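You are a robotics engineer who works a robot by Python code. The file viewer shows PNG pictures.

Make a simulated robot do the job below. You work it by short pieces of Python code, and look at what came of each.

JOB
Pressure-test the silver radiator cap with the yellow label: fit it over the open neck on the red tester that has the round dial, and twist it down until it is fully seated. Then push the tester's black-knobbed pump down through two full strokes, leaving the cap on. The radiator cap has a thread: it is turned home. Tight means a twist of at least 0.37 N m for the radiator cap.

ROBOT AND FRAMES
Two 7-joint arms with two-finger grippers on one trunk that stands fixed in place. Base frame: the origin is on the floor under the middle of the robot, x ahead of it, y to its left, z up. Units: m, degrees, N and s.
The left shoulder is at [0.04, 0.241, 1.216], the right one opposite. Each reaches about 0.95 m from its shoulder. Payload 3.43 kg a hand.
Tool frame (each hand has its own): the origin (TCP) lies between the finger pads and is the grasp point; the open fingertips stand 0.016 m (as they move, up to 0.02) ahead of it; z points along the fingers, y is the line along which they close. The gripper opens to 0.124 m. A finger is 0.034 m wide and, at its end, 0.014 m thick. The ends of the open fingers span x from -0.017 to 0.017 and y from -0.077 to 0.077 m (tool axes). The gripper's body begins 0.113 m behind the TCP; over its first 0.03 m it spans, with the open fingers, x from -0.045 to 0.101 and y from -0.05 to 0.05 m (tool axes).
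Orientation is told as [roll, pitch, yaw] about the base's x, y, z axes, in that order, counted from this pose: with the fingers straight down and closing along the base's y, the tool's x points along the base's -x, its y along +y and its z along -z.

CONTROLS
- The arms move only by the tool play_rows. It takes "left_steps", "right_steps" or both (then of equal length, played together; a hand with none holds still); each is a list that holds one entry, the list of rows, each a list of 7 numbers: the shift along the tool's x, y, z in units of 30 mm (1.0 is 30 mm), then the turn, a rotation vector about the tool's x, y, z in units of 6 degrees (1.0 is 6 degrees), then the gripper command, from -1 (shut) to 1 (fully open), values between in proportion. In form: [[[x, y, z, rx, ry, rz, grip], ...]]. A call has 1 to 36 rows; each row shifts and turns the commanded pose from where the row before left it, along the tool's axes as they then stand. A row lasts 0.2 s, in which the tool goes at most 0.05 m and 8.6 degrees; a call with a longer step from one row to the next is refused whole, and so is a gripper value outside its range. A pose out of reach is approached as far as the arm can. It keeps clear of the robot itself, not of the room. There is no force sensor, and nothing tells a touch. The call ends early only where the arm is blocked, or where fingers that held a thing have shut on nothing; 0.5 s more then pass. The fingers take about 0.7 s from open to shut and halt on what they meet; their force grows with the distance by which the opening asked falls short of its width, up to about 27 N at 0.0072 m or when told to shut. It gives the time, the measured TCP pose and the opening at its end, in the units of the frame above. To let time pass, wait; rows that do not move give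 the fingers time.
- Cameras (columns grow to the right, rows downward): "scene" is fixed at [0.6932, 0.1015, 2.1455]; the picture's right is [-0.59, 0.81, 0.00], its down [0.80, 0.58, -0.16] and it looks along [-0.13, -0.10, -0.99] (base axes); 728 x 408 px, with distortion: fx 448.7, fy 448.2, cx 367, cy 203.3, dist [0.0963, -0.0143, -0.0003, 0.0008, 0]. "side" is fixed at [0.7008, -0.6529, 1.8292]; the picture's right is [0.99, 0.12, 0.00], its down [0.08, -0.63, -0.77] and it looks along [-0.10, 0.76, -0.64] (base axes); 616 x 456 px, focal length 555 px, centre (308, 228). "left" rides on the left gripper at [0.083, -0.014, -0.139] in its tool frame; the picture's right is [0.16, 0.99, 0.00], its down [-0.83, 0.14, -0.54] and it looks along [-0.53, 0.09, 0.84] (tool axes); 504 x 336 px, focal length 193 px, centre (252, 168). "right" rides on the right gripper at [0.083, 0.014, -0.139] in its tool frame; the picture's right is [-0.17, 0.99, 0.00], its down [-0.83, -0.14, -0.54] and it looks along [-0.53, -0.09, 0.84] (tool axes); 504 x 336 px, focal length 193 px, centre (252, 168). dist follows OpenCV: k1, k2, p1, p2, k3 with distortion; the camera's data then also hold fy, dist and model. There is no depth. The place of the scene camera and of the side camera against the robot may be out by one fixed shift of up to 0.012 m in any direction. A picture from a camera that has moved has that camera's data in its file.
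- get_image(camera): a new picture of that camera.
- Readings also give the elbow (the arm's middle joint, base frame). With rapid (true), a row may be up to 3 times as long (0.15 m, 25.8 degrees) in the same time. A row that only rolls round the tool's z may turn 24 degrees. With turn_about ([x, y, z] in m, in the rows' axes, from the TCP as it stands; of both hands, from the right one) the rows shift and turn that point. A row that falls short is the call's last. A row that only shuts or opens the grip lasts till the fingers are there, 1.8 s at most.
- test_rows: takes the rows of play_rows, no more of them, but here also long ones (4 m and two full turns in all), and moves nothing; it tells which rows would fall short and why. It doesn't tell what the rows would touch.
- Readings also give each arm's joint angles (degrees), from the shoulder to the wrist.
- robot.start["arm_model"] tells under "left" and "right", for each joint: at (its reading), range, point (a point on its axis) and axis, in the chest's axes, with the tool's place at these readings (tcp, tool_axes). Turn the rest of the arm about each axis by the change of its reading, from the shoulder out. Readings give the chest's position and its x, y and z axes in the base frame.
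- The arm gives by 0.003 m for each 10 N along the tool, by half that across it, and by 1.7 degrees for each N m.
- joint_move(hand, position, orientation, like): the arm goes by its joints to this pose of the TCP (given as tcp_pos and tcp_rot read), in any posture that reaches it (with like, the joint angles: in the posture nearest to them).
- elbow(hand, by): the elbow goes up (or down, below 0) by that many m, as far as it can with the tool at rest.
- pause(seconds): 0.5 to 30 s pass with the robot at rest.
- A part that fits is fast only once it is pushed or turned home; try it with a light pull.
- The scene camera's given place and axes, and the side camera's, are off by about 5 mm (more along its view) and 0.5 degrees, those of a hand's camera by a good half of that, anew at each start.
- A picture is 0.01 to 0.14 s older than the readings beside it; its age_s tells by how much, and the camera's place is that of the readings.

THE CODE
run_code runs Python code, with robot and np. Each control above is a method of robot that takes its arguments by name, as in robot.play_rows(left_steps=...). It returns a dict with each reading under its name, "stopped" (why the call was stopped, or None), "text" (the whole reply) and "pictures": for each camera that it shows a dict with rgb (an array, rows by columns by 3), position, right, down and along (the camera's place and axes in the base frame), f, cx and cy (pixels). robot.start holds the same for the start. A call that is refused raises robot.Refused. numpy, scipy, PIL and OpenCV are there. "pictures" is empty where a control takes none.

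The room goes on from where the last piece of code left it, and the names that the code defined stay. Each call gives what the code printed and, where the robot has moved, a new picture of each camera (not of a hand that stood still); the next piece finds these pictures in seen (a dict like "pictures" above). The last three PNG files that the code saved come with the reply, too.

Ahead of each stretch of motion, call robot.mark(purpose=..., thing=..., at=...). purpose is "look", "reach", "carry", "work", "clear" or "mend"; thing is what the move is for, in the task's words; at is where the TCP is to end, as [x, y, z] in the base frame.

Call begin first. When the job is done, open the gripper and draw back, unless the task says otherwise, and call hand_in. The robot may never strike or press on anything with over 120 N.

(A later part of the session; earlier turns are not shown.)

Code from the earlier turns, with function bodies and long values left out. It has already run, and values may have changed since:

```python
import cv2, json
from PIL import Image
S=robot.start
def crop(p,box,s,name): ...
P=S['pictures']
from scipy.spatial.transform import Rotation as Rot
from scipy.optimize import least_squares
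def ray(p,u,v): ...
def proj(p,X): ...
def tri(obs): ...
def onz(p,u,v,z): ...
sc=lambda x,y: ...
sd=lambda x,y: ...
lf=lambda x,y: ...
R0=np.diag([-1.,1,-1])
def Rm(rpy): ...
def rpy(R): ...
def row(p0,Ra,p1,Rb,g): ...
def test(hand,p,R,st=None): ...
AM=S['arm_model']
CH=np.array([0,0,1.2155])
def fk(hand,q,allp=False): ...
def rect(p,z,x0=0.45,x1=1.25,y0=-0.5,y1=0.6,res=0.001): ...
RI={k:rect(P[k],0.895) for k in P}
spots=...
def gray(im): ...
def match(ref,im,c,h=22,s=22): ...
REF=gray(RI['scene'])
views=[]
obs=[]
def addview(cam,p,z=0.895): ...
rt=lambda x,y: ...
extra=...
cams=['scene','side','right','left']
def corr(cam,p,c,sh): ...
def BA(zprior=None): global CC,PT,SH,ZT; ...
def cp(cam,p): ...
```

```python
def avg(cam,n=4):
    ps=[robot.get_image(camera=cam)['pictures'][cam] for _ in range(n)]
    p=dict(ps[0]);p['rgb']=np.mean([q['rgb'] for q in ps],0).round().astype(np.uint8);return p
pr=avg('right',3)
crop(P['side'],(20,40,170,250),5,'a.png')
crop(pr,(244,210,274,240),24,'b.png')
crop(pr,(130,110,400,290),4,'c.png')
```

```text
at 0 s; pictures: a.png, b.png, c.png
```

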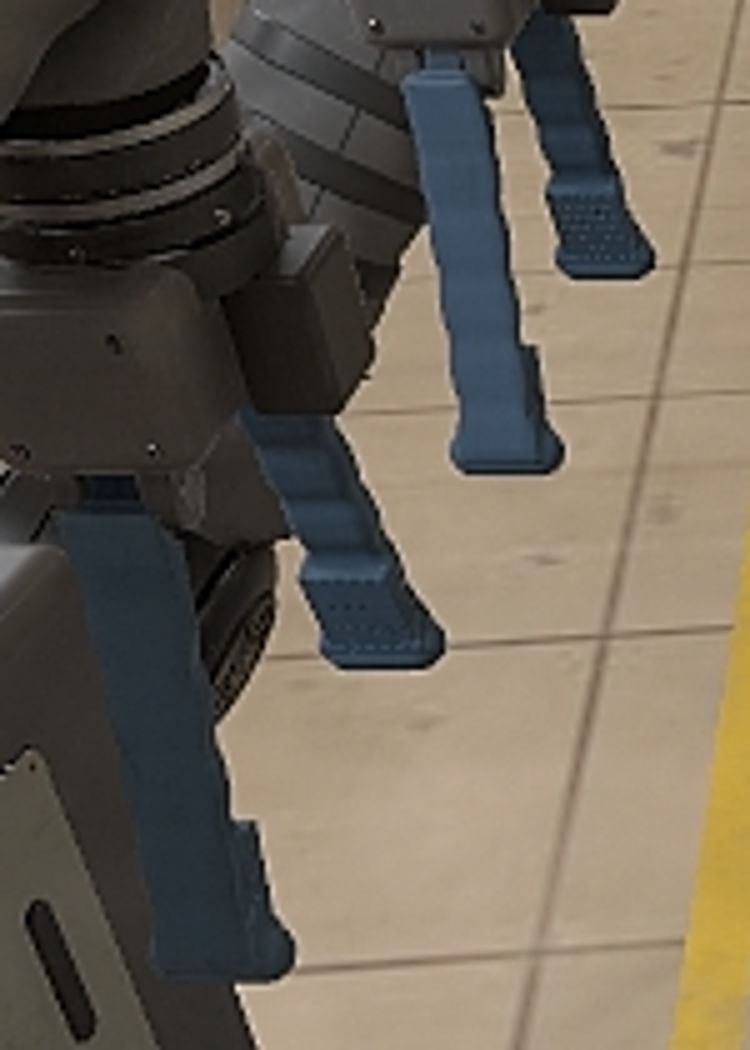

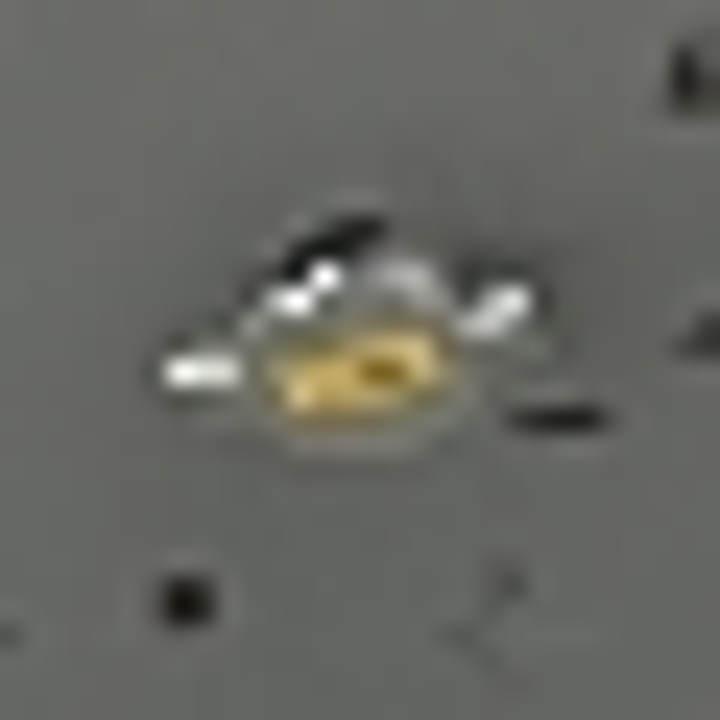

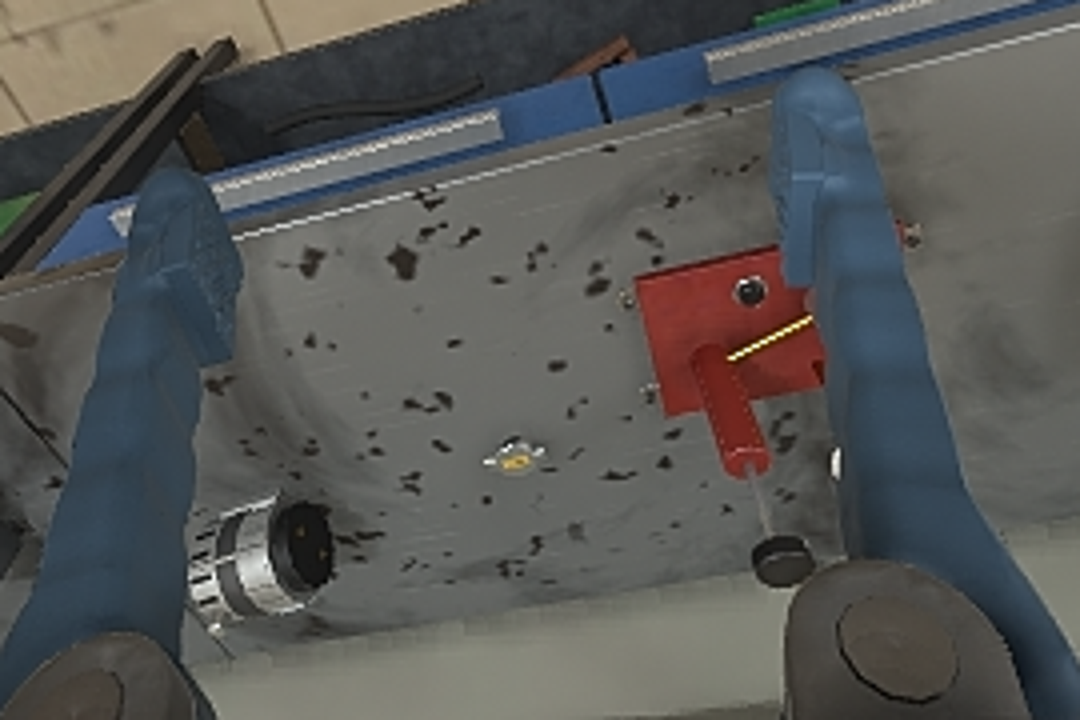

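```python
SR=np.array([0.04,-0.2413,1.2155]);SL=np.array([0.04,0.2413,1.2155])
def Rfwd(a,e,roll=0):
    a,e=np.radians([a,e]);z=np.array([np.cos(e)*np.cos(a),np.cos(e)*np.sin(a),-np.sin(e)]);x=np.array([np.sin(e)*np.cos(a),np.sin(e)*np.sin(a),np.cos(e)])
    return np.array([x,np.cross(z,x),z]).T@Rot.from_euler('z',roll,degrees=True).as_matrix()
def G(w): return float(np.clip(w/0.062-1,-1,1))
CMD={h:[np.array(S[h+'_tcp_pos']),Rm(S[h+'_tcp_rot']),1.0] for h in('left','right')}
def mkrows(hand,path):
    p,R,_=CMD[hand];rows=[]
    for p1,R1,g in path:
        rows.append([float(v) for v in row(p,R,p1,R1,g)]);p,R=np.array(p1),R1
    return rows
def ease(n,k=0.25):
    t=(np.arange(n)+0.5)/n;v=np.minimum(1,np.minimum(t,1-t)/k);return np.cumsum(v)/v.sum()
def chk(hand,path):
    r=np.array(mkrows(hand,path));print('max step',np.linalg.norm(r[:,:3],axis=1).max()*.03,np.linalg.norm(r[:,3:6],axis=1).max()*6)
    print(robot.test_rows(**{hand+'_steps':[r.tolist()]})['text'])
def play(**paths):
    global ST
    ST=robot.play_rows(**{h+'_steps':[mkrows(h,p)] for h,p in paths.items()})
    print('t',ST['time_s'],'stopped',ST['stopped'])
    for h,p in paths.items():
        CMD[h]=[np.array(p[-1][0]),p[-1][1],p[-1][2]];show(h)
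    return ST
def show(h):
    p=np.array(ST[h+'_tcp_pos']);R=Rm(ST[h+'_tcp_rot'])
    print(h,p,ST[h+'_tcp_rot'],'w',ST[h+'_width'],'q',ST[h+'_joint angles'],'\n  err mm',(p-CMD[h][0])*1e3,'deg(base)',np.degrees(Rot.from_matrix(R@CMD[h][1].T).as_rotvec()))
def ik(hand,p,R,q0,w=1e-3):
    lo,hi=np.array(AM[hand]['range']).T
    def f(q):
        a,B=fk(hand,q);return np.r_[(a-p)*1e3,np.degrees(Rot.from_matrix(B@R.T).as_rotvec())*4,(q-q0)*w*10]
    s=least_squares(f,np.clip(q0,lo+1e-3,hi-1e-3),bounds=(lo,hi));return s.x,np.linalg.norm(s.fun[:6])
C=PT['cap'];d=C-SR;az=np.degrees(np.arctan2(d[1],d[0]));el=np.degrees(np.arcsin(-d[2]/np.linalg.norm(d)));print(az,el)
u=d/np.linalg.norm(d)
p1=C-0.11*u
p0=CMD['right'][0]
for sgn in (1,-1):
    path=[(p0+(p1-p0)*s,Rfwd(7.3+(az-7.3)*s,90+(24-90)*s,sgn*180*(1-s)),G(0.124+(0.085-0.124)*s)) for s in ease(30)]
    q=np.array(S['right_joint angles'])
    for i,(a,B,g) in enumerate(path):
        q,e=ik('right',a,B,q)
        if i%4==1: print(i,q.round(0),round(e,1),fk('right',q,True)[2][3])
    chk('right',path)
```

```text
9.512000618973259 17.28725176215116
1 [ 147.   27.  -92.   92.  -92.  142. -171.] 0.0 [ 0.2262 -0.3807  1.5001]
5 [ 144.   31.  -93.  101.  -90.  122. -172.] 21.9 [ 0.2366 -0.4029  1.4807]
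9 [ 153.   30. -116.  119.  -90.   79. -172.] 69.2 [ 0.2044 -0.4009  1.5029]
13 [ 159.   13. -147.  123. -104.   34. -172.] 66.5 [ 0.1929 -0.3059  1.5435]
17 [ 139.   16. -147.  115. -151.   39. -172.] 69.9 [ 0.2959 -0.3257  1.4655]
21 [ 117.   17. -147.   75. -164.   -8. -172.] 123.3 [ 0.3687 -0.3339  1.3516]
25 [  86.   -1. -147.    2. -164.  -58. -172.] 140.5 [ 0.4034 -0.2148  1.1668]
29 [  86.   -1. -147.    2. -164.  -57. -172.] 164.6 [ 0.4028 -0.2148  1.1628]
max step 0.030509708194684473 8.597967201605362
right hand would fall short: row 4, 5, 6, 7, 8, 9, 10, 11, 12, 13, 14, 15, 16, 17, 18, 19, 20, 21, 22, 23, 24, 25, 26, 27, 28, 29 (row 4: joint 7 at its end (1 is at the shoulder); short by 0.007 m and 3.0 degrees; another posture of the arm reaches the last pose)
1 [ 147.   27.  -92.   92.  -92.  142. -167.] 0.0 [ 0.2264 -0.3807  1.5   ]
5 [ 141.   29.  -90.   97.  -97.  132. -143.] 0.0 [ 0.2528 -0.3938  1.4735]
9 [ 128.   33.  -89.  104. -109.  117. -104.] 0.0 [ 0.2948 -0.4124  1.4178]
13 [ 114.   35.  -88.  107. -126.  104.  -66.] 0.0 [ 0.3312 -0.4239  1.3459]
17 [  97.   35.  -85.  104. -146.   92.  -30.] 0.0 [ 0.3565 -0.4238  1.2562]
21 [  79.   31.  -79.   92. -164.   75.    4.] 0.0 [ 0.365  -0.4034  1.1584]
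25 [  98.   19. -127.   73. -164.   38.   84.] 2.7 [ 0.3939 -0.3352  1.2479]
29 [  93.   16. -123.   63. -164.   33.   90.] 11.5 [ 0.3993 -0.3191  1.2141]
max step 0.030509708194684473 8.454888304229748
right hand would fall short: row 26, 27, 28, 29 (row 26: joint 5 at its end (1 is at the shoulder); short by 0.007 m and 2.0 degrees; another posture of the arm reaches the last pose)
at 0 s; pictures: scene, side
```

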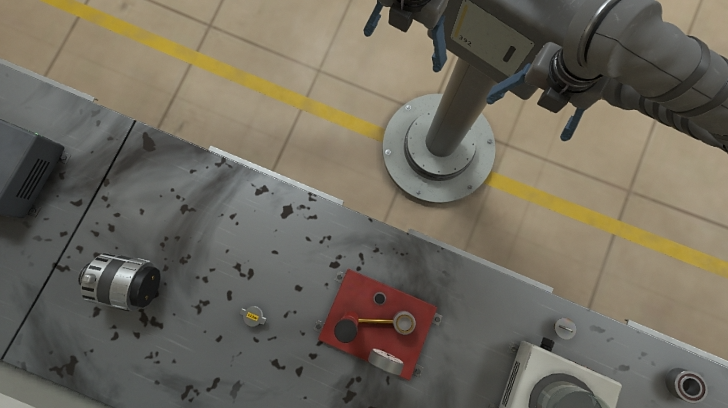

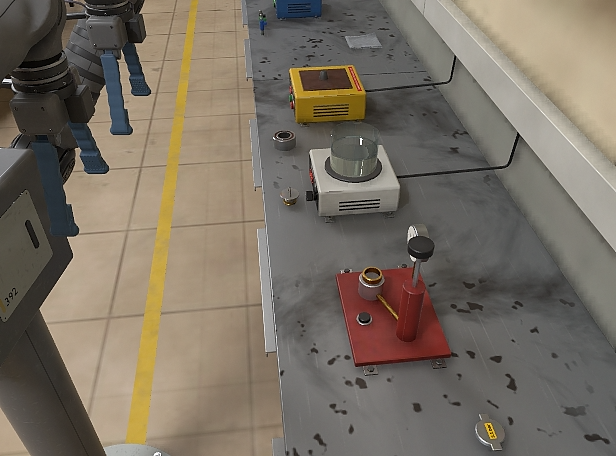

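```python
R1=Rfwd(az,23)
p1=C-0.11*u+np.array([0,0,0.005])
q0=np.array(S['right_joint angles'])
for seed in ([75,18,-85,63,10,-32,-100],[60,12,-55,63,10,-35,-125]):
    q1,e=ik('right',p1,R1,np.array(seed,float));print(q1.round(1),e,p1,fk('right',q1,True)[2][3])
    for s in np.linspace(0,1,9):
        a,B,ps=fk('right',q0+(q1-q0)*s,True);print('  ',a,B[:,2],'cam',a+B@[0.083,0.014,-0.139])
    q=q1
    for dd in (0.08,0.06,0.04,0.034,0.032,0.031):
        q,e=ik('right',C-dd*u,R1,q);print(dd,q.round(1),round(e,2))
```

```text
[ 72.7  22.  -85.1  65.9  25.1 -42.4 -97.5] 0.0010163963023273029 [ 0.8548 -0.1048  0.9634] [ 0.3761 -0.3495  1.1132]
   [ 0.3271 -0.0944  1.3978] [-0.0016  0.0021 -1.    ] cam [ 0.2432 -0.0911  1.5369]
   [ 0.3812 -0.035   1.3684] [-0.0691  0.2608 -0.9629] cam [ 0.3069 -0.0745  1.5074]
   [0.4288 0.034  1.3538] [-0.1421  0.5609 -0.8156] cam [ 0.3653 -0.0469  1.4796]
   [0.4862 0.0931 1.3567] [-0.1442  0.823  -0.5495] cam [ 0.426  -0.0184  1.4584]
   [0.5681 0.124  1.3611] [-0.0069  0.9721 -0.2345] cam [ 0.4981 -0.001   1.4378]
   [0.6734 0.1153 1.3385] [0.2726 0.9621 0.0066] cam [ 0.5834 -0.0041  1.4021]
   [0.7794 0.0665 1.2639] [0.6091 0.7905 0.0637] cam [ 0.6703 -0.031   1.3346]
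   [ 0.8503 -0.0124  1.1319] [ 0.8622  0.4979 -0.0934] cam [ 0.7372 -0.0776  1.2287]
   [ 0.8548 -0.1048  0.9634] [ 0.9078  0.1521 -0.3908] cam [ 0.7629 -0.1344  1.0941]
0.08 [  73.2   16.3  -86.6   53.7   24.7  -34.7 -100.7] 0.0
0.06 [  74.    11.7  -88.3   43.8   26.1  -28.6 -104.2] 0.0
0.04 [  74.9    4.9  -91.6   29.5   31.9  -20.1 -111.6] 0.0
0.034 [  75.2    1.4  -93.7   22.3   38.2  -16.  -118.2] 0.0
0.032 [  75.2   -0.4  -94.7   18.6   43.   -14.1 -123.1] 0.01
0.031 [  75.2   -1.6  -95.    15.9   47.4  -12.8 -127.9] 0.01
[  57.    16.4  -53.6   65.9   22.5  -46.9 -123.6] 0.0009575673263371559 [ 0.8548 -0.1048  0.9634] [ 0.3508 -0.3204  1.0359]
   [ 0.3271 -0.0944  1.3978] [-0.0016  0.0021 -1.    ] cam [ 0.2432 -0.0911  1.5369]
   [ 0.3734 -0.0213  1.3741] [-0.0753  0.2913 -0.9537] cam [ 0.3007 -0.0743  1.5094]
   [0.4087 0.0588 1.3746] [-0.1826  0.6194 -0.7635] cam [ 0.3521 -0.046   1.4851]
   [0.4561 0.1206 1.4024] [-0.2207  0.8827 -0.4148] cam [ 0.4048 -0.0176  1.4708]
   [0.5386 0.1432 1.4336] [-0.087   0.9962 -0.0048] cam [ 0.471  -0.0021  1.4606]
   [0.6569 0.1189 1.4257] [0.2329 0.9277 0.2918] cam [ 0.5566 -0.0086  1.4348]
   [0.7809 0.0559 1.3422] [0.627  0.7095 0.3216] cam [ 0.6513 -0.0382  1.3701]
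   [ 0.8608 -0.0261  1.1772] [0.9054 0.4212 0.0533] cam [ 0.7297 -0.0839  1.2538]
   [ 0.8548 -0.1048  0.9634] [ 0.9078  0.1521 -0.3908] cam [ 0.7629 -0.1344  1.0941]
0.08 [  60.3   12.   -55.3   53.7   21.4  -38.8 -126.7] 0.0
0.06 [  63.2    8.3  -56.7   43.8   21.8  -32.7 -129.6] 0.0
0.04 [  67.3    2.8  -59.    29.5   24.4  -24.  -135.3] 0.0
0.034 [  69.2    0.   -60.2   22.3   27.6  -19.8 -139.7] 0.0
0.032 [  70.1   -1.5  -60.7   18.6   29.9  -17.7 -142.7] 0.0
0.031 [  70.8   -2.6  -61.    15.9   32.1  -16.2 -145.4] 0.0
at 0 s; pictures: none, as the robot has not moved
```

```python
def appr(e1,p1,n=30):
    return [(p0+(p1-p0)*s,Rfwd(7.3+(az+2-7.3)*s,90+(e1-90)*s,-180*(1-s)),G(0.124+(0.085-0.124)*s)) for s in ease(n,0.2)]
p1=C-0.10*u+np.array([0,0,0.01])
for e1 in (32,40):
  for ya in (45,60):
    path=appr(e1,p1,10)+[(C-0.05*u,Rfwd(az+2,24),0),(C-0.031*u,Rfwd(az+2,22),0),(C-0.031*u+[-0.05,0,0.03],Rfwd(az+10,22),0),(np.array([0.72,0.06,1.02]),Rfwd(ya,22),0),(np.array([0.72,0.22,1.02]),Rfwd(ya,22),0),(np.array([0.72,0.22,0.985]),Rfwd(ya,22),0)]
    print(e1,ya);chk('right',path)
```

```text
32 45
max step 0.22711496971709674 25.48799938102674
every row is in reach
32 60
max step 0.22711496971709674 40.487999381026725
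every row is in reach
40 45
max step 0.22711496971709674 25.48799938102674
every row is in reach
40 60
max step 0.22711496971709674 40.487999381026725
every row is in reach
at 0 s; pictures: scene, side
```

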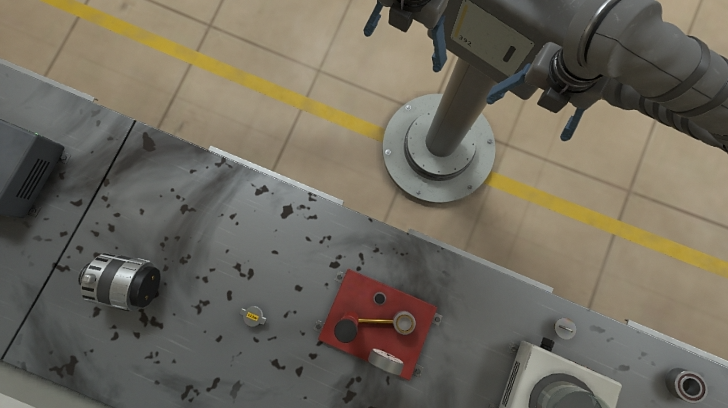

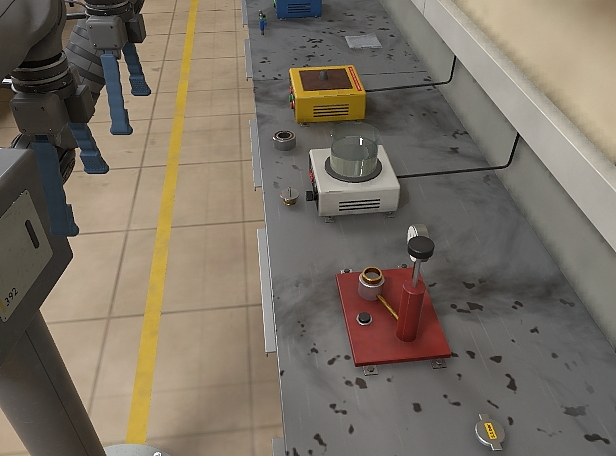

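```python
path=appr(32,p1,29)
r=np.array(mkrows('right',path));print(np.linalg.norm(r[:,3:6],axis=1).max()*6)
robot.mark(purpose='reach',thing='silver radiator cap',at=[float(v) for v in p1])
play(right=path)
A1=ST['pictures'] if 'right' in ST['pictures'] else {'right':avg('right',1)}
print(A1.keys())
R1p=avg('right',3)
c=proj(R1p,C)[0];print(c)
crop(R1p,(int(c[0])-70,int(c[1])-40,int(c[0])+70,int(c[1])+70),8,'a.png')
```

```text
8.036327977053347
t 6.3 stopped None
right [ 0.8638 -0.104   0.9669] [0.0, 57.9, -168.7] w 0.0862 q [68.7, 17.2, -67.5, 58.7, -161.5, 49.0, 27.3] 
  err mm [-0.4342 -0.807   1.4952] deg(base) [-0.0198  0.098  -0.212 ]
dict_keys(['right'])
[250.909  109.2415]
at 6 s; pictures: scene, right, side, a.png
```

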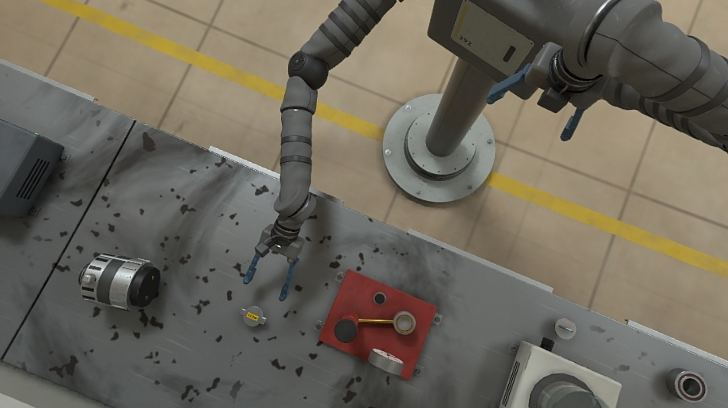

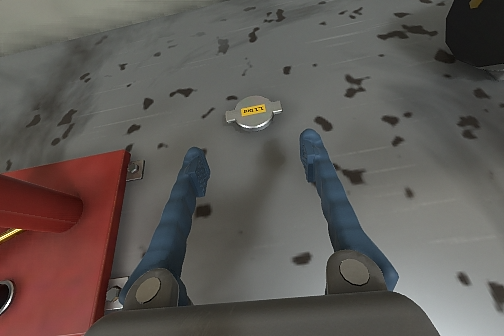

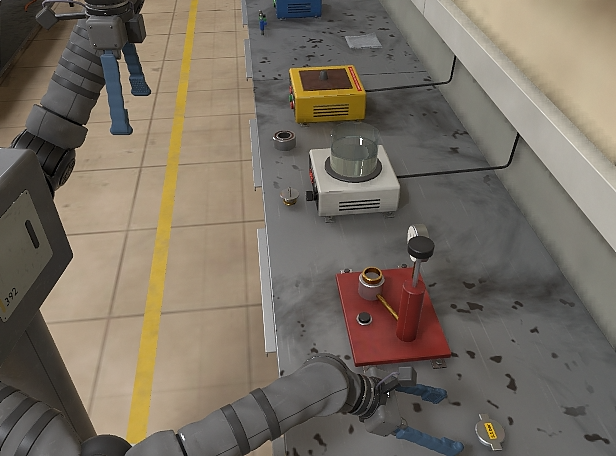

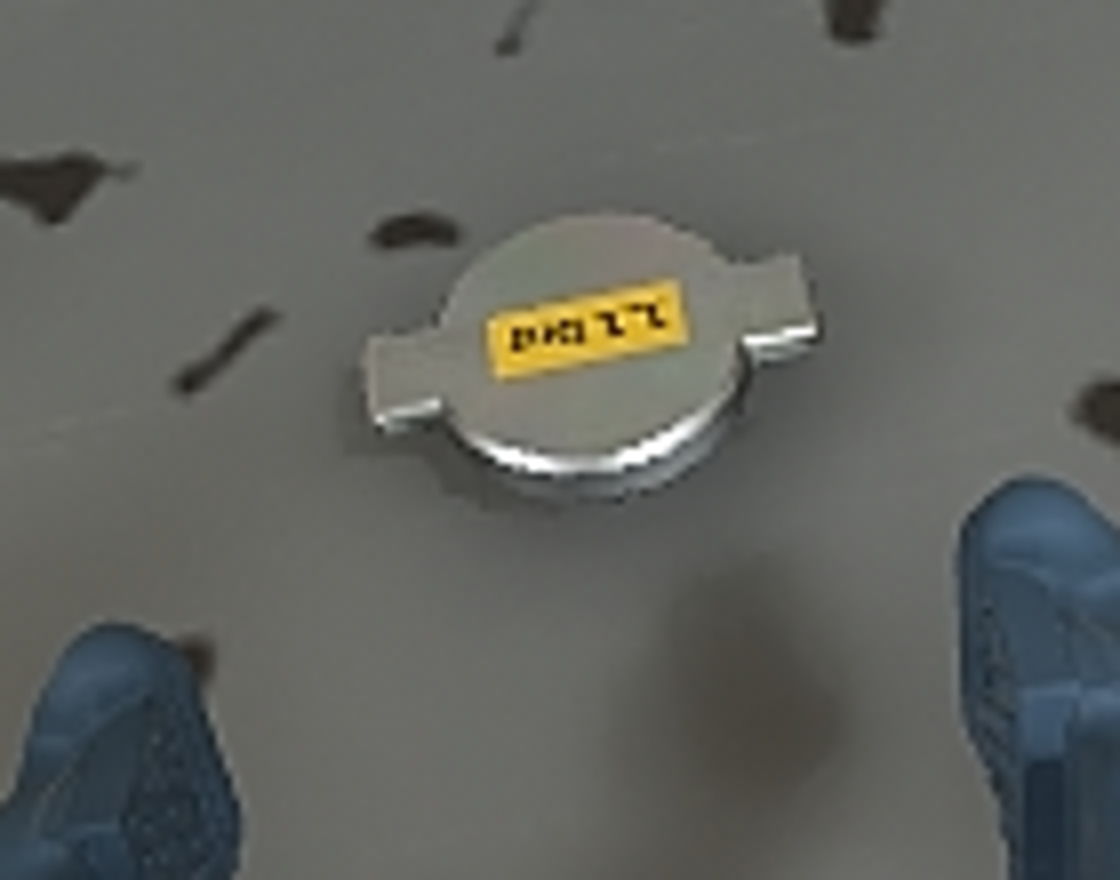

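```python
v=addview('right',R1p,0.897)
r1=lambda x,y:(180+x/8,69+y/8)
obs.append((v,'cap',*r1(588.5,330)))
BA()
C=PT['cap'];d=C-SR;print(np.linalg.norm(d));u=d/np.linalg.norm(d)
q=cp('right',R1p)
E=np.array([onz(q,*r1(*a),C[2]) for a in [(367,338),(376,412),(800,254),(817,322)]]);print(E,E.mean(0),np.linalg.norm(E[0]-E[2]),np.linalg.norm(E[1]-E[3]),np.linalg.norm(E[0]-E[1]),np.linalg.norm(E-SR,axis=1))
print(np.degrees(np.arctan2(*(E[0]+E[1]-E[2]-E[3])[[1,0]])))
print([np.linalg.norm(onz(q,*r1(*a),C[2])-C) for a in [(600,212),(585,457),(470,280),(700,240),(470,425),(710,402)]])
sdp=avg('side',3);scp=avg('scene',3)
crop(sdp,(380,365,520,456),8,'a.png');crop(scp,(230,240,320,335),10,'b.png')
```

```text
right 4 17
rms 0.31159501685987523 
 [[-0.0014 -0.0003  0.0013 -0.0514 -0.3667 -0.4266]
 [ 0.0002 -0.0002  0.0009  0.2198  0.0691  0.2262]
 [-0.0007 -0.001  -0.0024 -0.1526 -0.221   0.0224]
 [-0.0007  0.0001  0.0015  0.0182  0.0151  0.0662]] [ 0.0018 -0.0029 -0.0008] ZT 0.8996510383553482 0.0022987700779367585
c1 [0.7125 0.0386 0.9117] [0.0014 0.0007 0.0025]
c2 [0.6529 0.2894 0.9113] [0.0015 0.0012 0.0027]
cap [ 0.9578 -0.0892  0.9262] [0.0016 0.0006 0.0024]
knob [0.8142 0.1235 1.1651] [0.0015 0.0008 0.0022]
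neck [0.7348 0.2374 0.9732] [0.0015 0.001  0.0026]
0.9742207901225998
[[ 0.9568 -0.0534  0.9262]
 [ 0.9422 -0.0573  0.9262]
 [ 0.9722 -0.1212  0.9262]
 [ 0.9586 -0.1244  0.9262]] [ 0.9574 -0.0891  0.9262] 0.06952311358719067 0.06908562394513837 0.015132023978954951 [0.9795 0.9651 0.9834 0.9702]
103.2727889064351
[np.float64(0.024285165554734766), np.float64(0.024194025899795725), np.float64(0.023039135654776707), np.float64(0.023995412421462574), np.float64(0.024522107610006935), np.float64(0.02444791646638035)]
at 6 s; pictures: a.png, b.png
```

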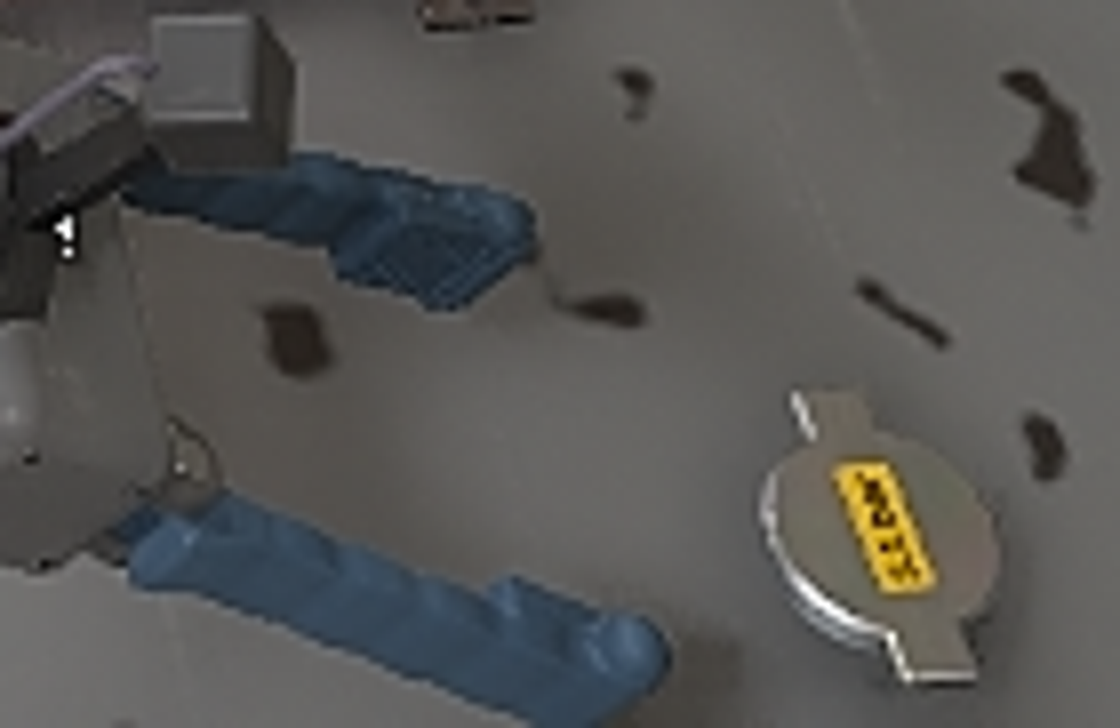

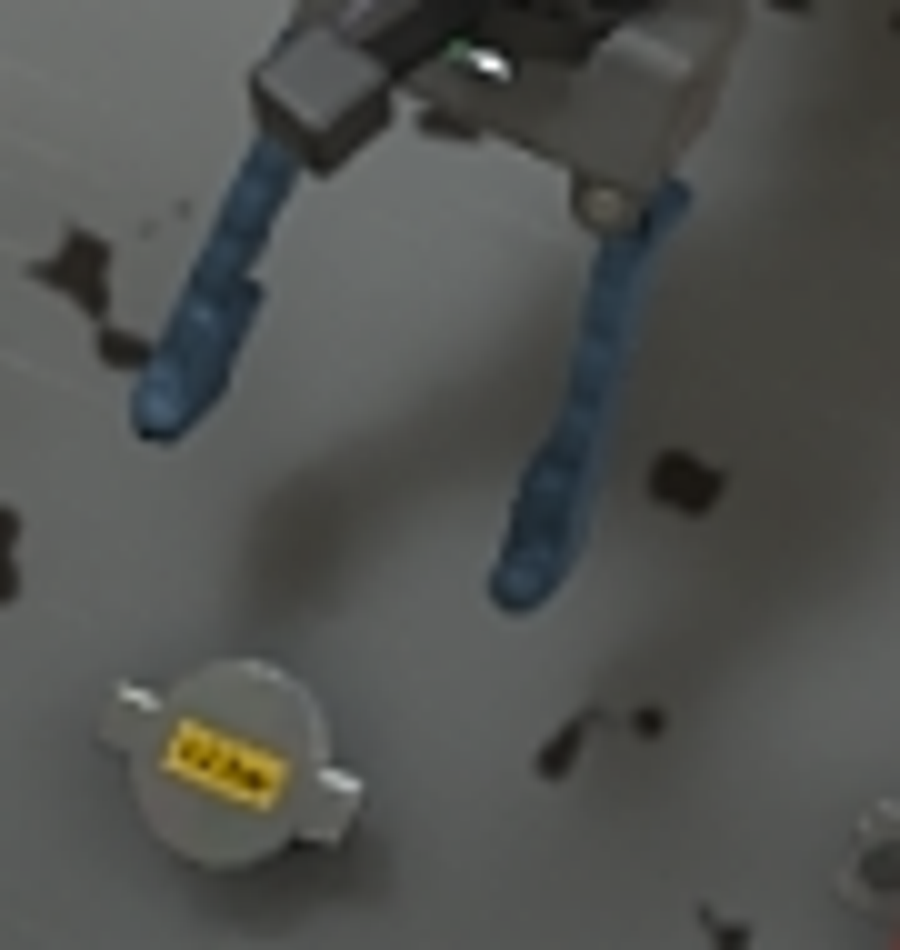

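```python
def toolcam(cam,p,st):
    q=cp(cam,p);T=np.array(st[cam+'_tcp_pos']);R=Rm(st[cam+'_tcp_rot']);q=dict(q)
    q['position']=R.T@(q['position']-T)
    for k in('right','down','along'):q[k]=R.T@q[k]
    return q
TCr=toolcam('right',R1p,ST);print({k:v for k,v in TCr.items() if k!='rgb'})
def mosaic(items,s,name):
    ims=[np.array(Image.fromarray(p['rgb']).crop(b).resize(((b[2]-b[0])*s,(b[3]-b[1])*s),Image.BICUBIC)) for p,b in items]
    Image.fromarray(np.hstack(ims)).save(name)
mosaic([(R1p,(175,140,215,205)),(R1p,(292,122,332,187)),(pr,(153,145,193,210)),(pr,(316,120,356,185))],10,'a.png')
crop(P['scene'],(470,10,620,150),7,'b.png')
crop(P['side'],(0,30,130,170),7,'c.png')
for dd in (0.030,0.027,0.024,0.02,0.01):
    print(dd,test('right',C-dd*u,Rfwd(az,18.5),ST))
```

```text
{'position': array([ 0.0849,  0.0144, -0.1393]), 'right': array([-0.1693,  0.9856,  0.0023]), 'down': array([-0.829 , -0.1412, -0.5412]), 'along': array([-0.533 , -0.0935,  0.8408]), 'f': 193.0, 'cx': 252.0, 'cy': 168.0, 'age_s': 0.034}
0.03 right hand would fall short: row 1 (row 1: joint 5 at its end (1 is at the shoulder); short by 0.022 m and 4.0 degrees; another posture of the arm reaches the last pose)
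0.027 every row is in reach
0.024 right hand would fall short: row 1 (row 1: the arm is stretched; short by 0.005 m and 1.0 degrees; no clear posture reaches the last pose from here)
0.02 right hand would fall short: row 1 (row 1: the arm is stretched; short by 0.01 m and 1.0 degrees; no clear posture reaches the last pose from here)
0.01 right hand would fall short: row 1 (row 1: the arm is stretched; short by 0.02 m and 3.0 degrees; no clear posture reaches the last pose from here)
at 6 s; pictures: scene, side, a.png, b.png, c.png
```

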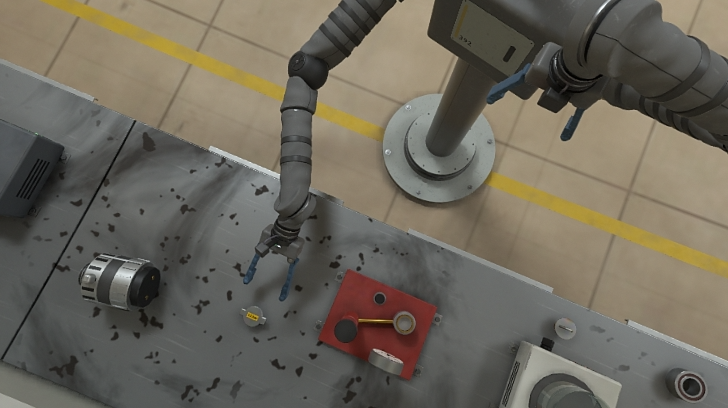

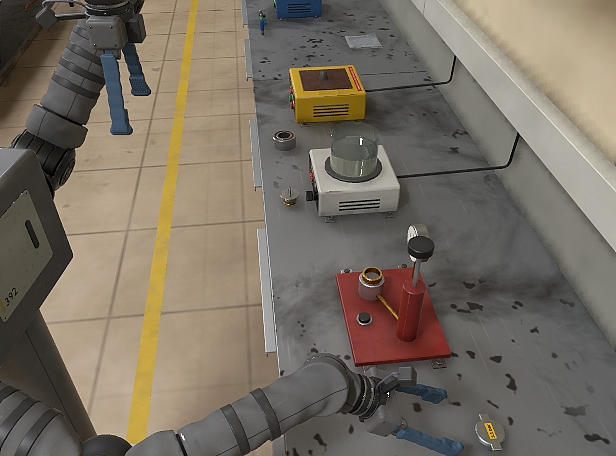

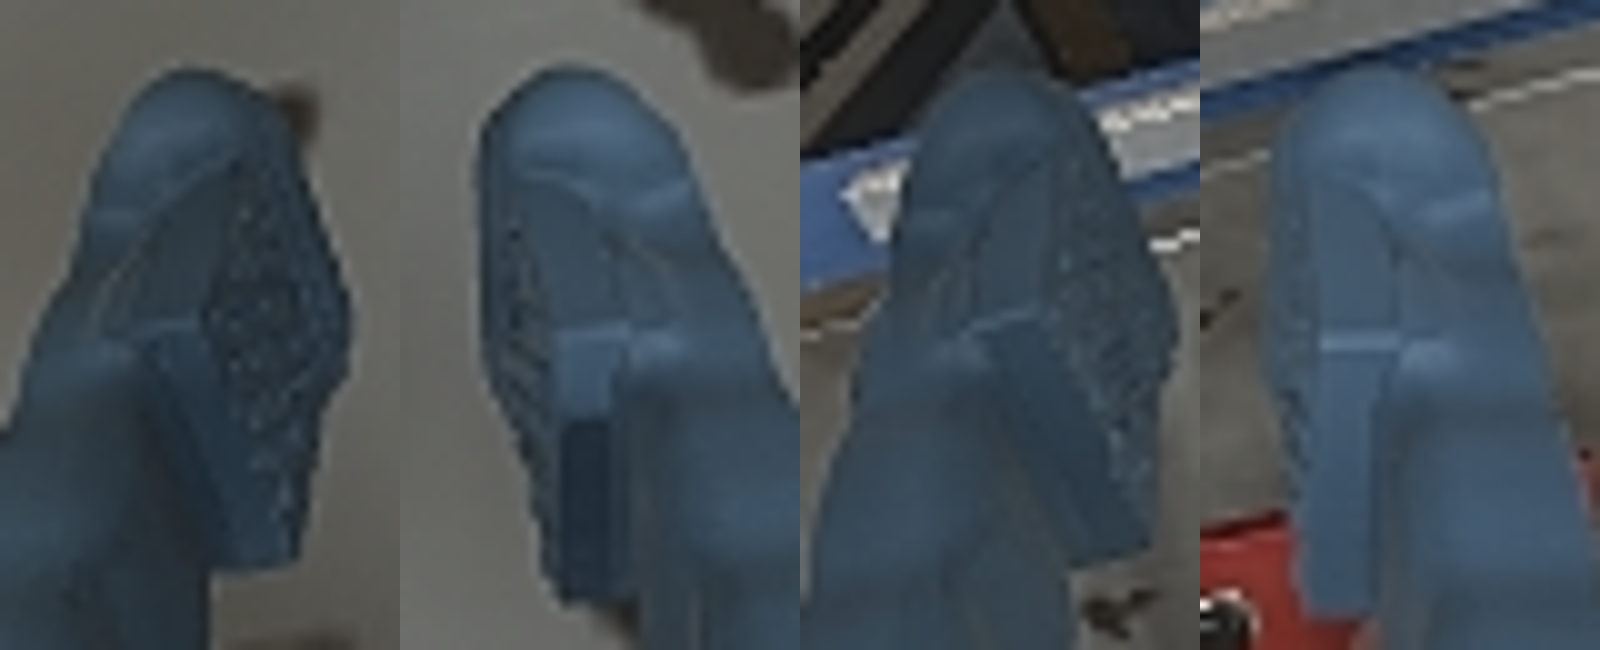

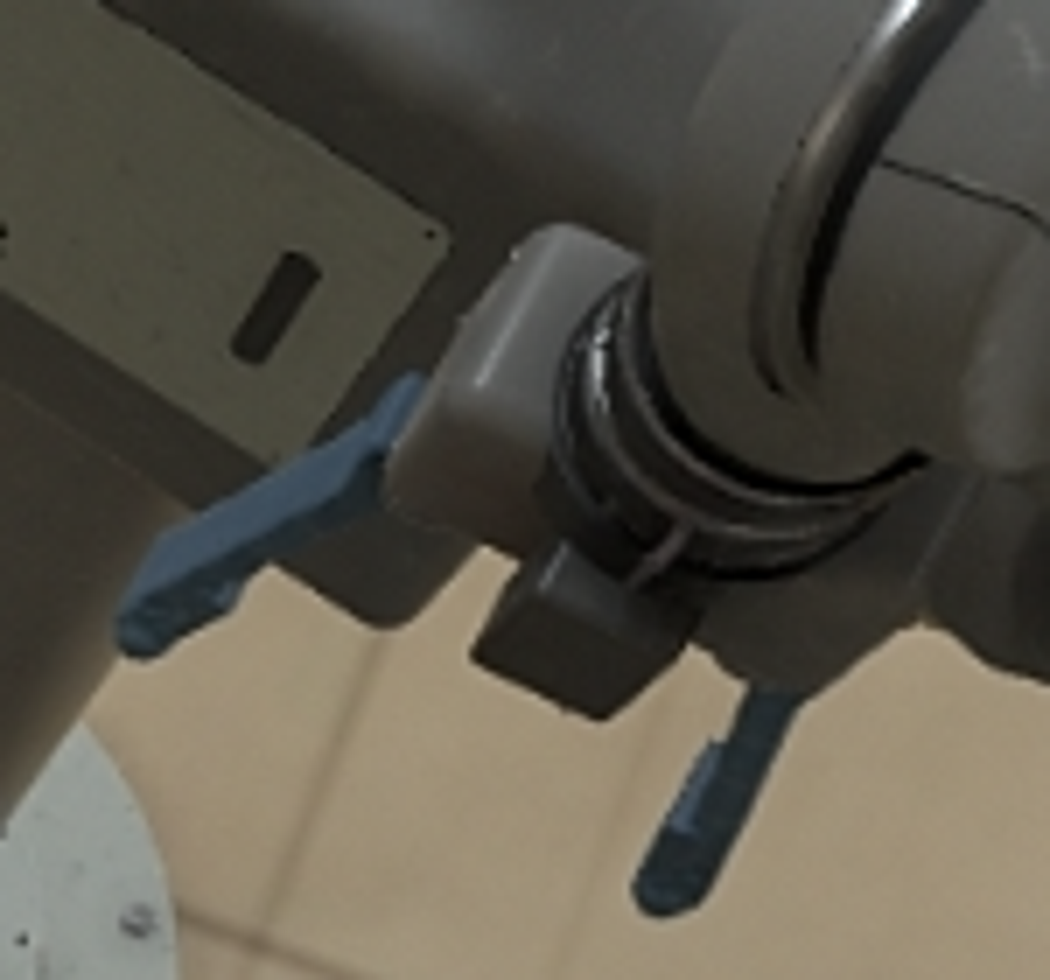

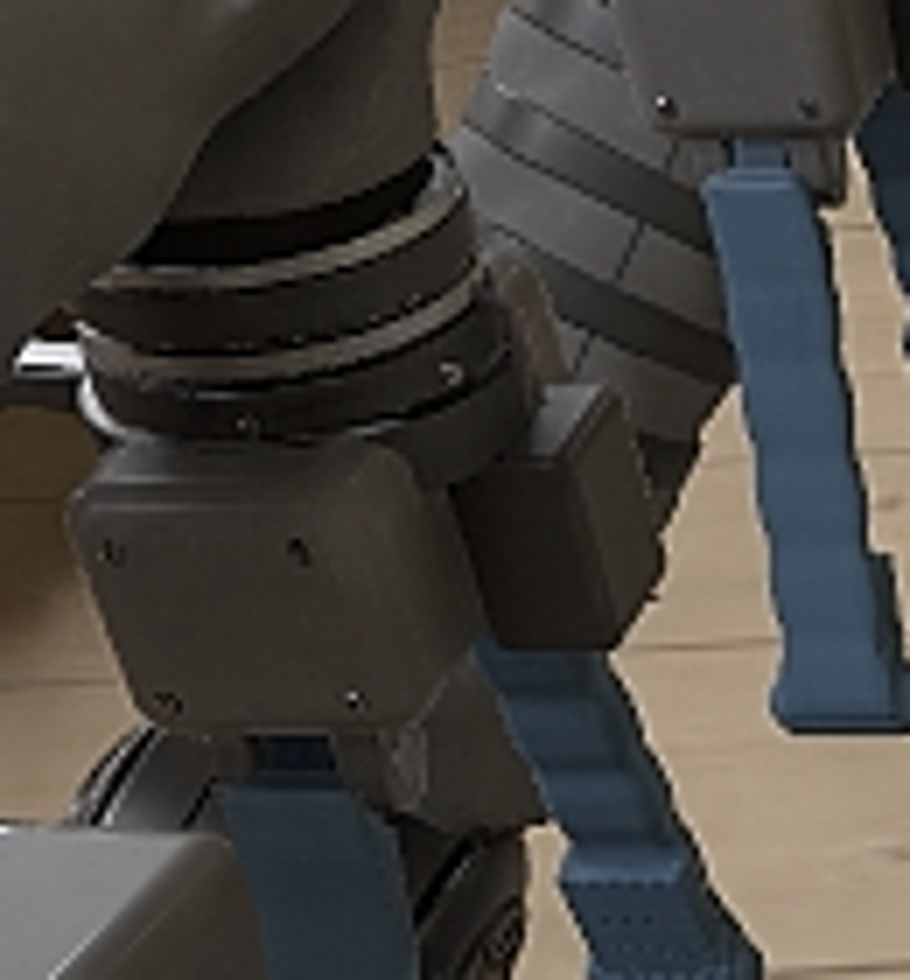

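```python
def onx(p,u_,v_,x):
    o,d=ray(p,u_,v_);return o+d*(x-o[0])/d[0]
print('spheres')
for uv in [(175+19.0,140+15.5),(292+17.8,122+16.0),(153+19.5,145+16.0),(316+18.5,120+16.5)]: print(onx(TCr,*uv,0.010))
print('pad rear corner / pad front')
for a,b in [((175+20.0,140+32.0),(175+24.3,140+15.5)),((292+15.4,122+33.5),(292+10.5,122+17.5)),((153+24.0,145+31.2),(153+25.6,145+15.5)),((316+12.0,120+34.3),(316+11.0,120+17.5))]: print(onx(TCr,*a,0.011),onx(TCr,*b,0.011))
d=C-SR;az=np.degrees(np.arctan2(d[1],d[0]));print(az)
def seg(hand,p1,R1,w,n,k=0.3,frm=None):
    p,R,g=frm or CMD[hand];rv=Rot.from_matrix(R1@R.T).as_rotvec();g1=g if w is None else G(w)
    return [(p+(np.array(p1)-p)*s,Rot.from_rotvec(rv*s).as_matrix()@R,g+(g1-g)*s) for s in ease(n,k)]
for e,da in ((19,0),(20,0),(20,2),(21,2)):
    pa=seg('right',C-0.027*u,Rfwd(az+da,e),0.05,6)
    pb=seg('right',pa[-1][0]+[-0.06,-0.005,0.002],Rfwd(az+da+12,e),None,6,frm=pa[-1])
    pc=seg('right',[0.635,-0.075,pb[-1][0][2]],Rfwd(52,e),None,8,frm=pb[-1])
    print(e,da);chk('right',pa+pb+pc)
```

```text
spheres
[ 0.01   -0.0522  0.0138]
[0.01   0.0512 0.0132]
[ 0.01   -0.0711  0.0094]
[0.01   0.0703 0.009 ]
pad rear corner / pad front
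[ 0.011  -0.0429 -0.0168] [ 0.011  -0.046   0.0101]
[ 0.011   0.0422 -0.0165] [0.011  0.0445 0.0104]
[ 0.011  -0.0566 -0.0191] [ 0.011  -0.064   0.0066]
[ 0.011  0.056 -0.019] [0.011  0.0636 0.0072]
9.407503214354362
19 0
max step 0.04208395057391287 5.398675903349236
right hand would fall short: row 8, 9 (row 8: joint 5 at its end (1 is at the shoulder); short by 0.014 m and 2.0 degrees; another posture of the arm reaches the last pose)
20 0
max step 0.04208395057391288 5.398675903349234
right hand would fall short: row 8 (row 8: joint 5 at its end (1 is at the shoulder); short by 0.006 m and 1.0 degrees; another posture of the arm reaches the last pose)
20 2
max step 0.04208395057391287 5.045734726878646
every row is in reach
21 2
max step 0.04208395057391288 5.045734726878648
every row is in reach
at 6 s; pictures: scene, side
```

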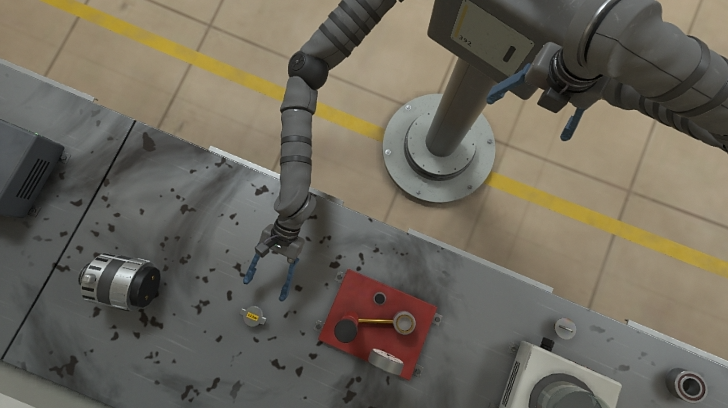

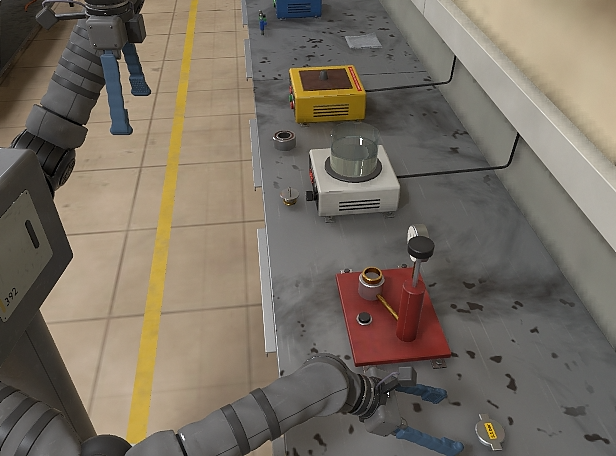

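```python
Rg=Rfwd(az+2.5,20.3)
Cg=C-np.array([0,0,0.002])
pg=Cg-0.035*Rg[:,2]
pa=seg('right',pg,Rg,0.051,7)
chk('right',pa)
robot.mark(purpose='reach',thing='silver radiator cap',at=[float(v) for v in Cg-0.028*Rg[:,2]])
play(right=pa)
R2p=avg('right',3);sdp=avg('side',3);scp=avg('scene',3)
crop(R2p,(190,115,320,205),9,'a.png');crop(sdp,(440,396,520,456),12,'b.png');crop(scp,(230,285,280,335),16,'c.png')
```

```text
max step 0.013929682440433487 2.386794670317173
every row is in reach
t 8.3 stopped None
right [ 0.9266 -0.0975  0.938 ] [-0.2, 69.4, -168.1] w 0.0522 q [68.1, 2.5, -61.3, 25.1, -159.4, 15.9, 29.7] 
  err mm [ 0.9655 -1.4836  1.6874] deg(base) [0.0065 0.308  0.1799]
at 8 s; pictures: scene, right, side, a.png, b.png, c.png
```

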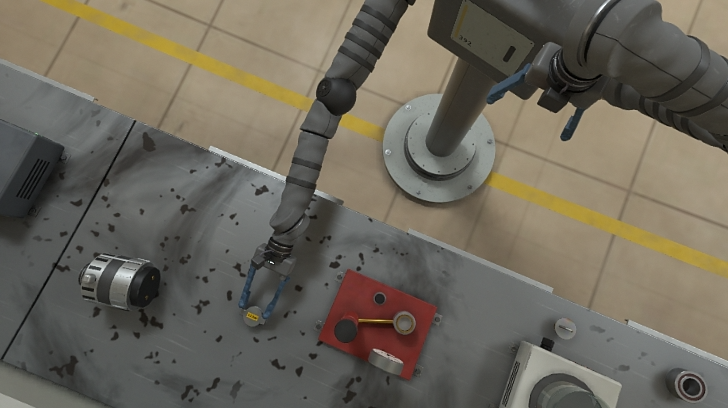

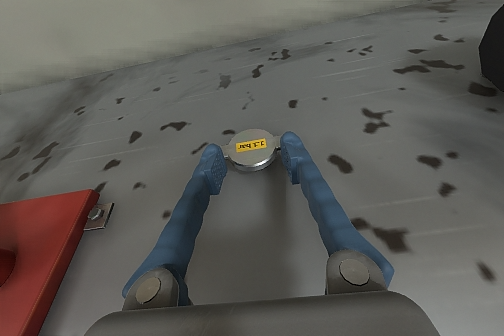

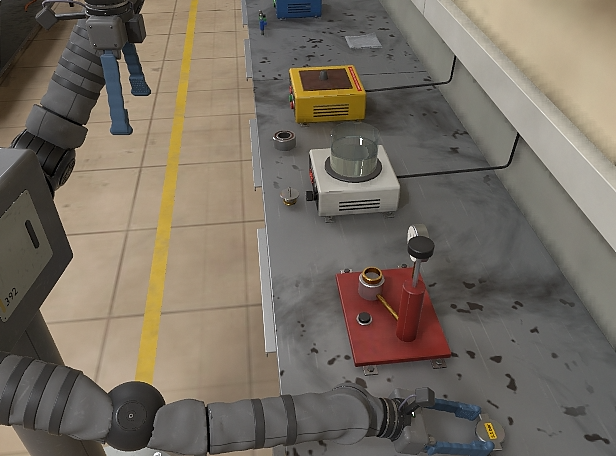

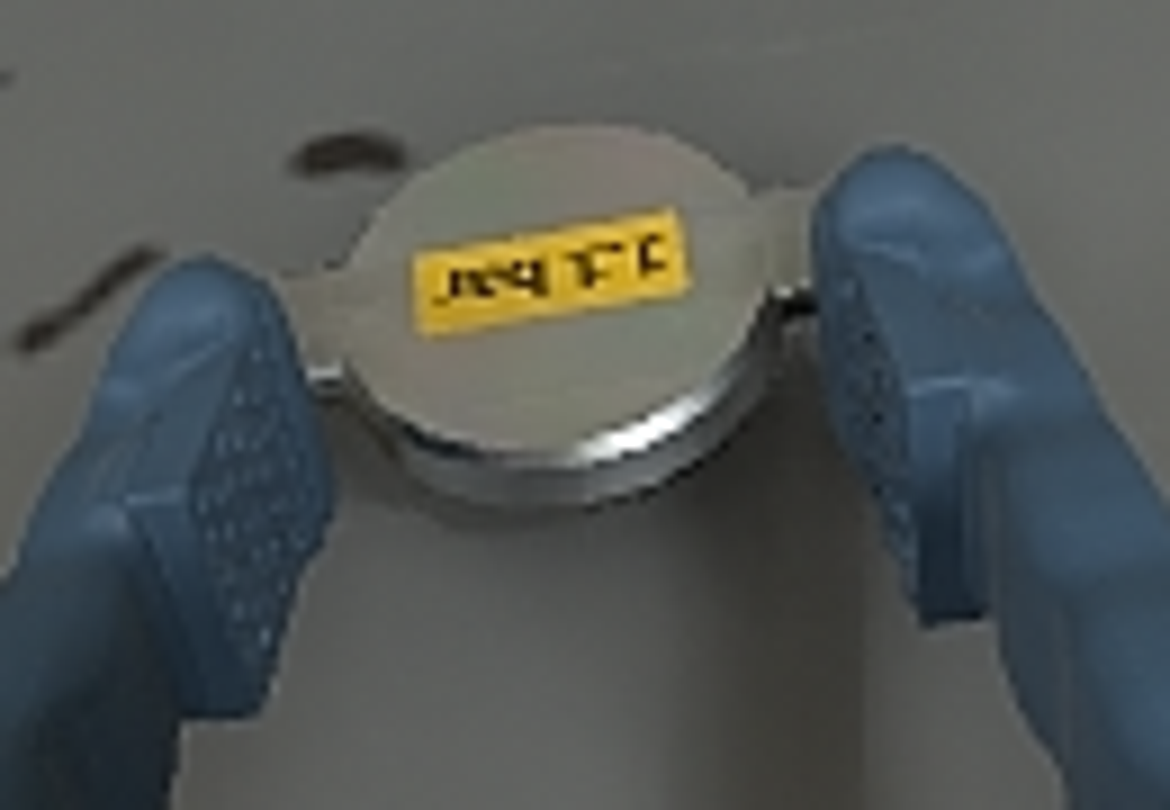

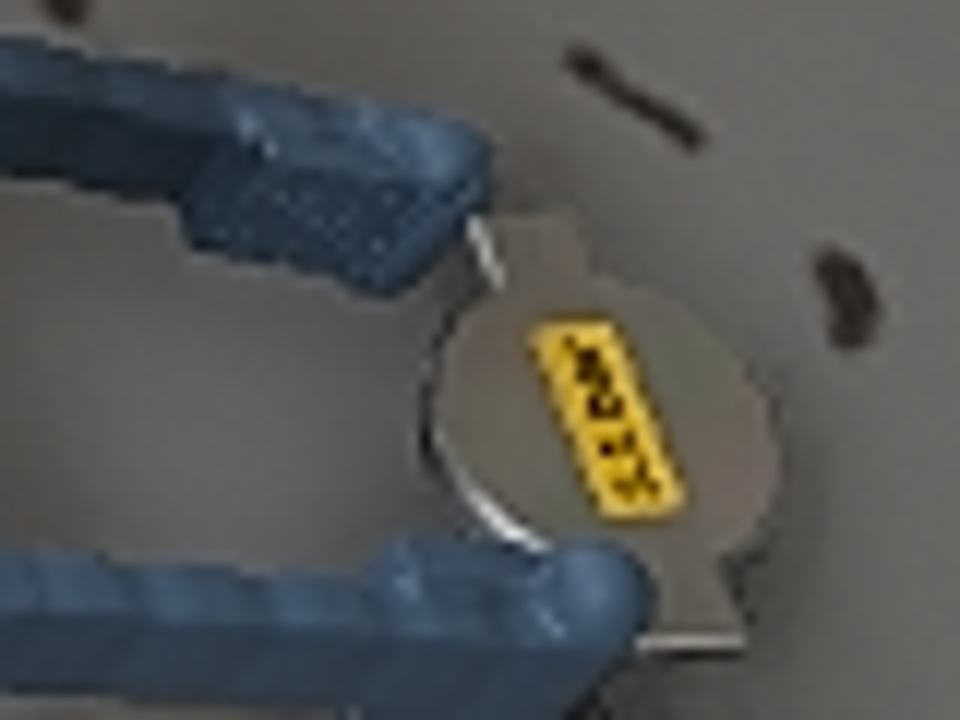

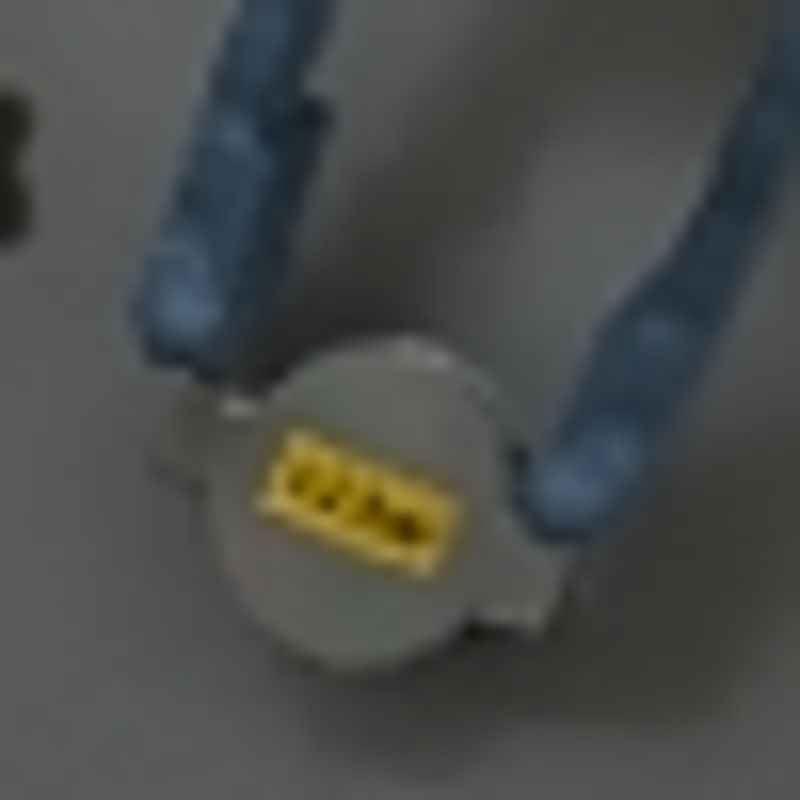

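```python
v=addview('right',R2p,0.897)
obs.append((v,'cap',190+551/9,115+272/9))
obs+= [(v,'fL',190+198/9,115+332/9),(1,'fL',440+444/12,396+160/12),(0,'fL',230+567/16,285+497/16),
       (v,'fR',190+902/9,115+222/9),(1,'fR',440+605/12,396+586/12),(0,'fR',230+180/16,285+322/16)]
BA()
C=PT['cap']
def intool(h,X): return Rm(ST[h+'_tcp_rot']).T@(np.array(X)-ST[h+'_tcp_pos'])
for n in('cap','fL','fR'): print(n,intool('right',PT[n]))
print(np.linalg.norm(C-SR),np.linalg.norm(np.array(ST['right_tcp_pos'])-SR), np.linalg.norm(fk('right',ST['right_joint angles'])[0]-SR))
q=cp('right',R2p)
# skirt / disc heights from near silhouettes
for (x,y),r in (((550,452),.0243),((555,472),.0243),((555,508),.0232)):
    o,d=ray(q,190+x/9,115+y/9)
    f=lambda z:np.linalg.norm((o+d*(z-o[2])/d[2]-C)[:2])-r
    print(least_squares(lambda z:f(z[0]),[C[2]-0.005]).x-C[2])
```

```text
right 5 14
rms 0.32234891331816484 
 [[-0.0014 -0.0002  0.0004 -0.0921 -0.3428 -0.3953]
 [-0.0003  0.0001  0.0006  0.2715  0.1352  0.2329]
 [-0.001  -0.0013 -0.0029 -0.1758 -0.1941  0.0647]
 [-0.0004  0.0001  0.0009  0.0013  0.0174  0.0966]] [ 0.0011 -0.0036 -0.0006] ZT 0.8998916532705253 0.0007391905447057338
c1 [0.7125 0.0387 0.9119] [0.0007 0.0007 0.0013]
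c2 [0.653  0.2898 0.9118] [0.0008 0.001  0.0015]
cap [ 0.9579 -0.0892  0.9267] [0.0007 0.0005 0.001 ]
fL [ 0.934  -0.06    0.9443] [0.0007 0.0006 0.001 ]
fR [ 0.9486 -0.1278  0.9444] [0.0007 0.0005 0.001 ]
knob [0.8143 0.1235 1.1656] [0.0008 0.0007 0.001 ]
neck [0.735  0.2376 0.9736] [0.0008 0.0009 0.0014]
cap [ 0.0008 -0.0015  0.0342]
fL [ 0.0111 -0.0352  0.0119]
fR [0.0113 0.0342 0.0119]
0.9741746938831692 0.9400767255921189 0.9399691618383146
[-0.0009]
[-0.0044]
[-0.0124]
at 8 s; pictures: none, as the robot has not moved
```

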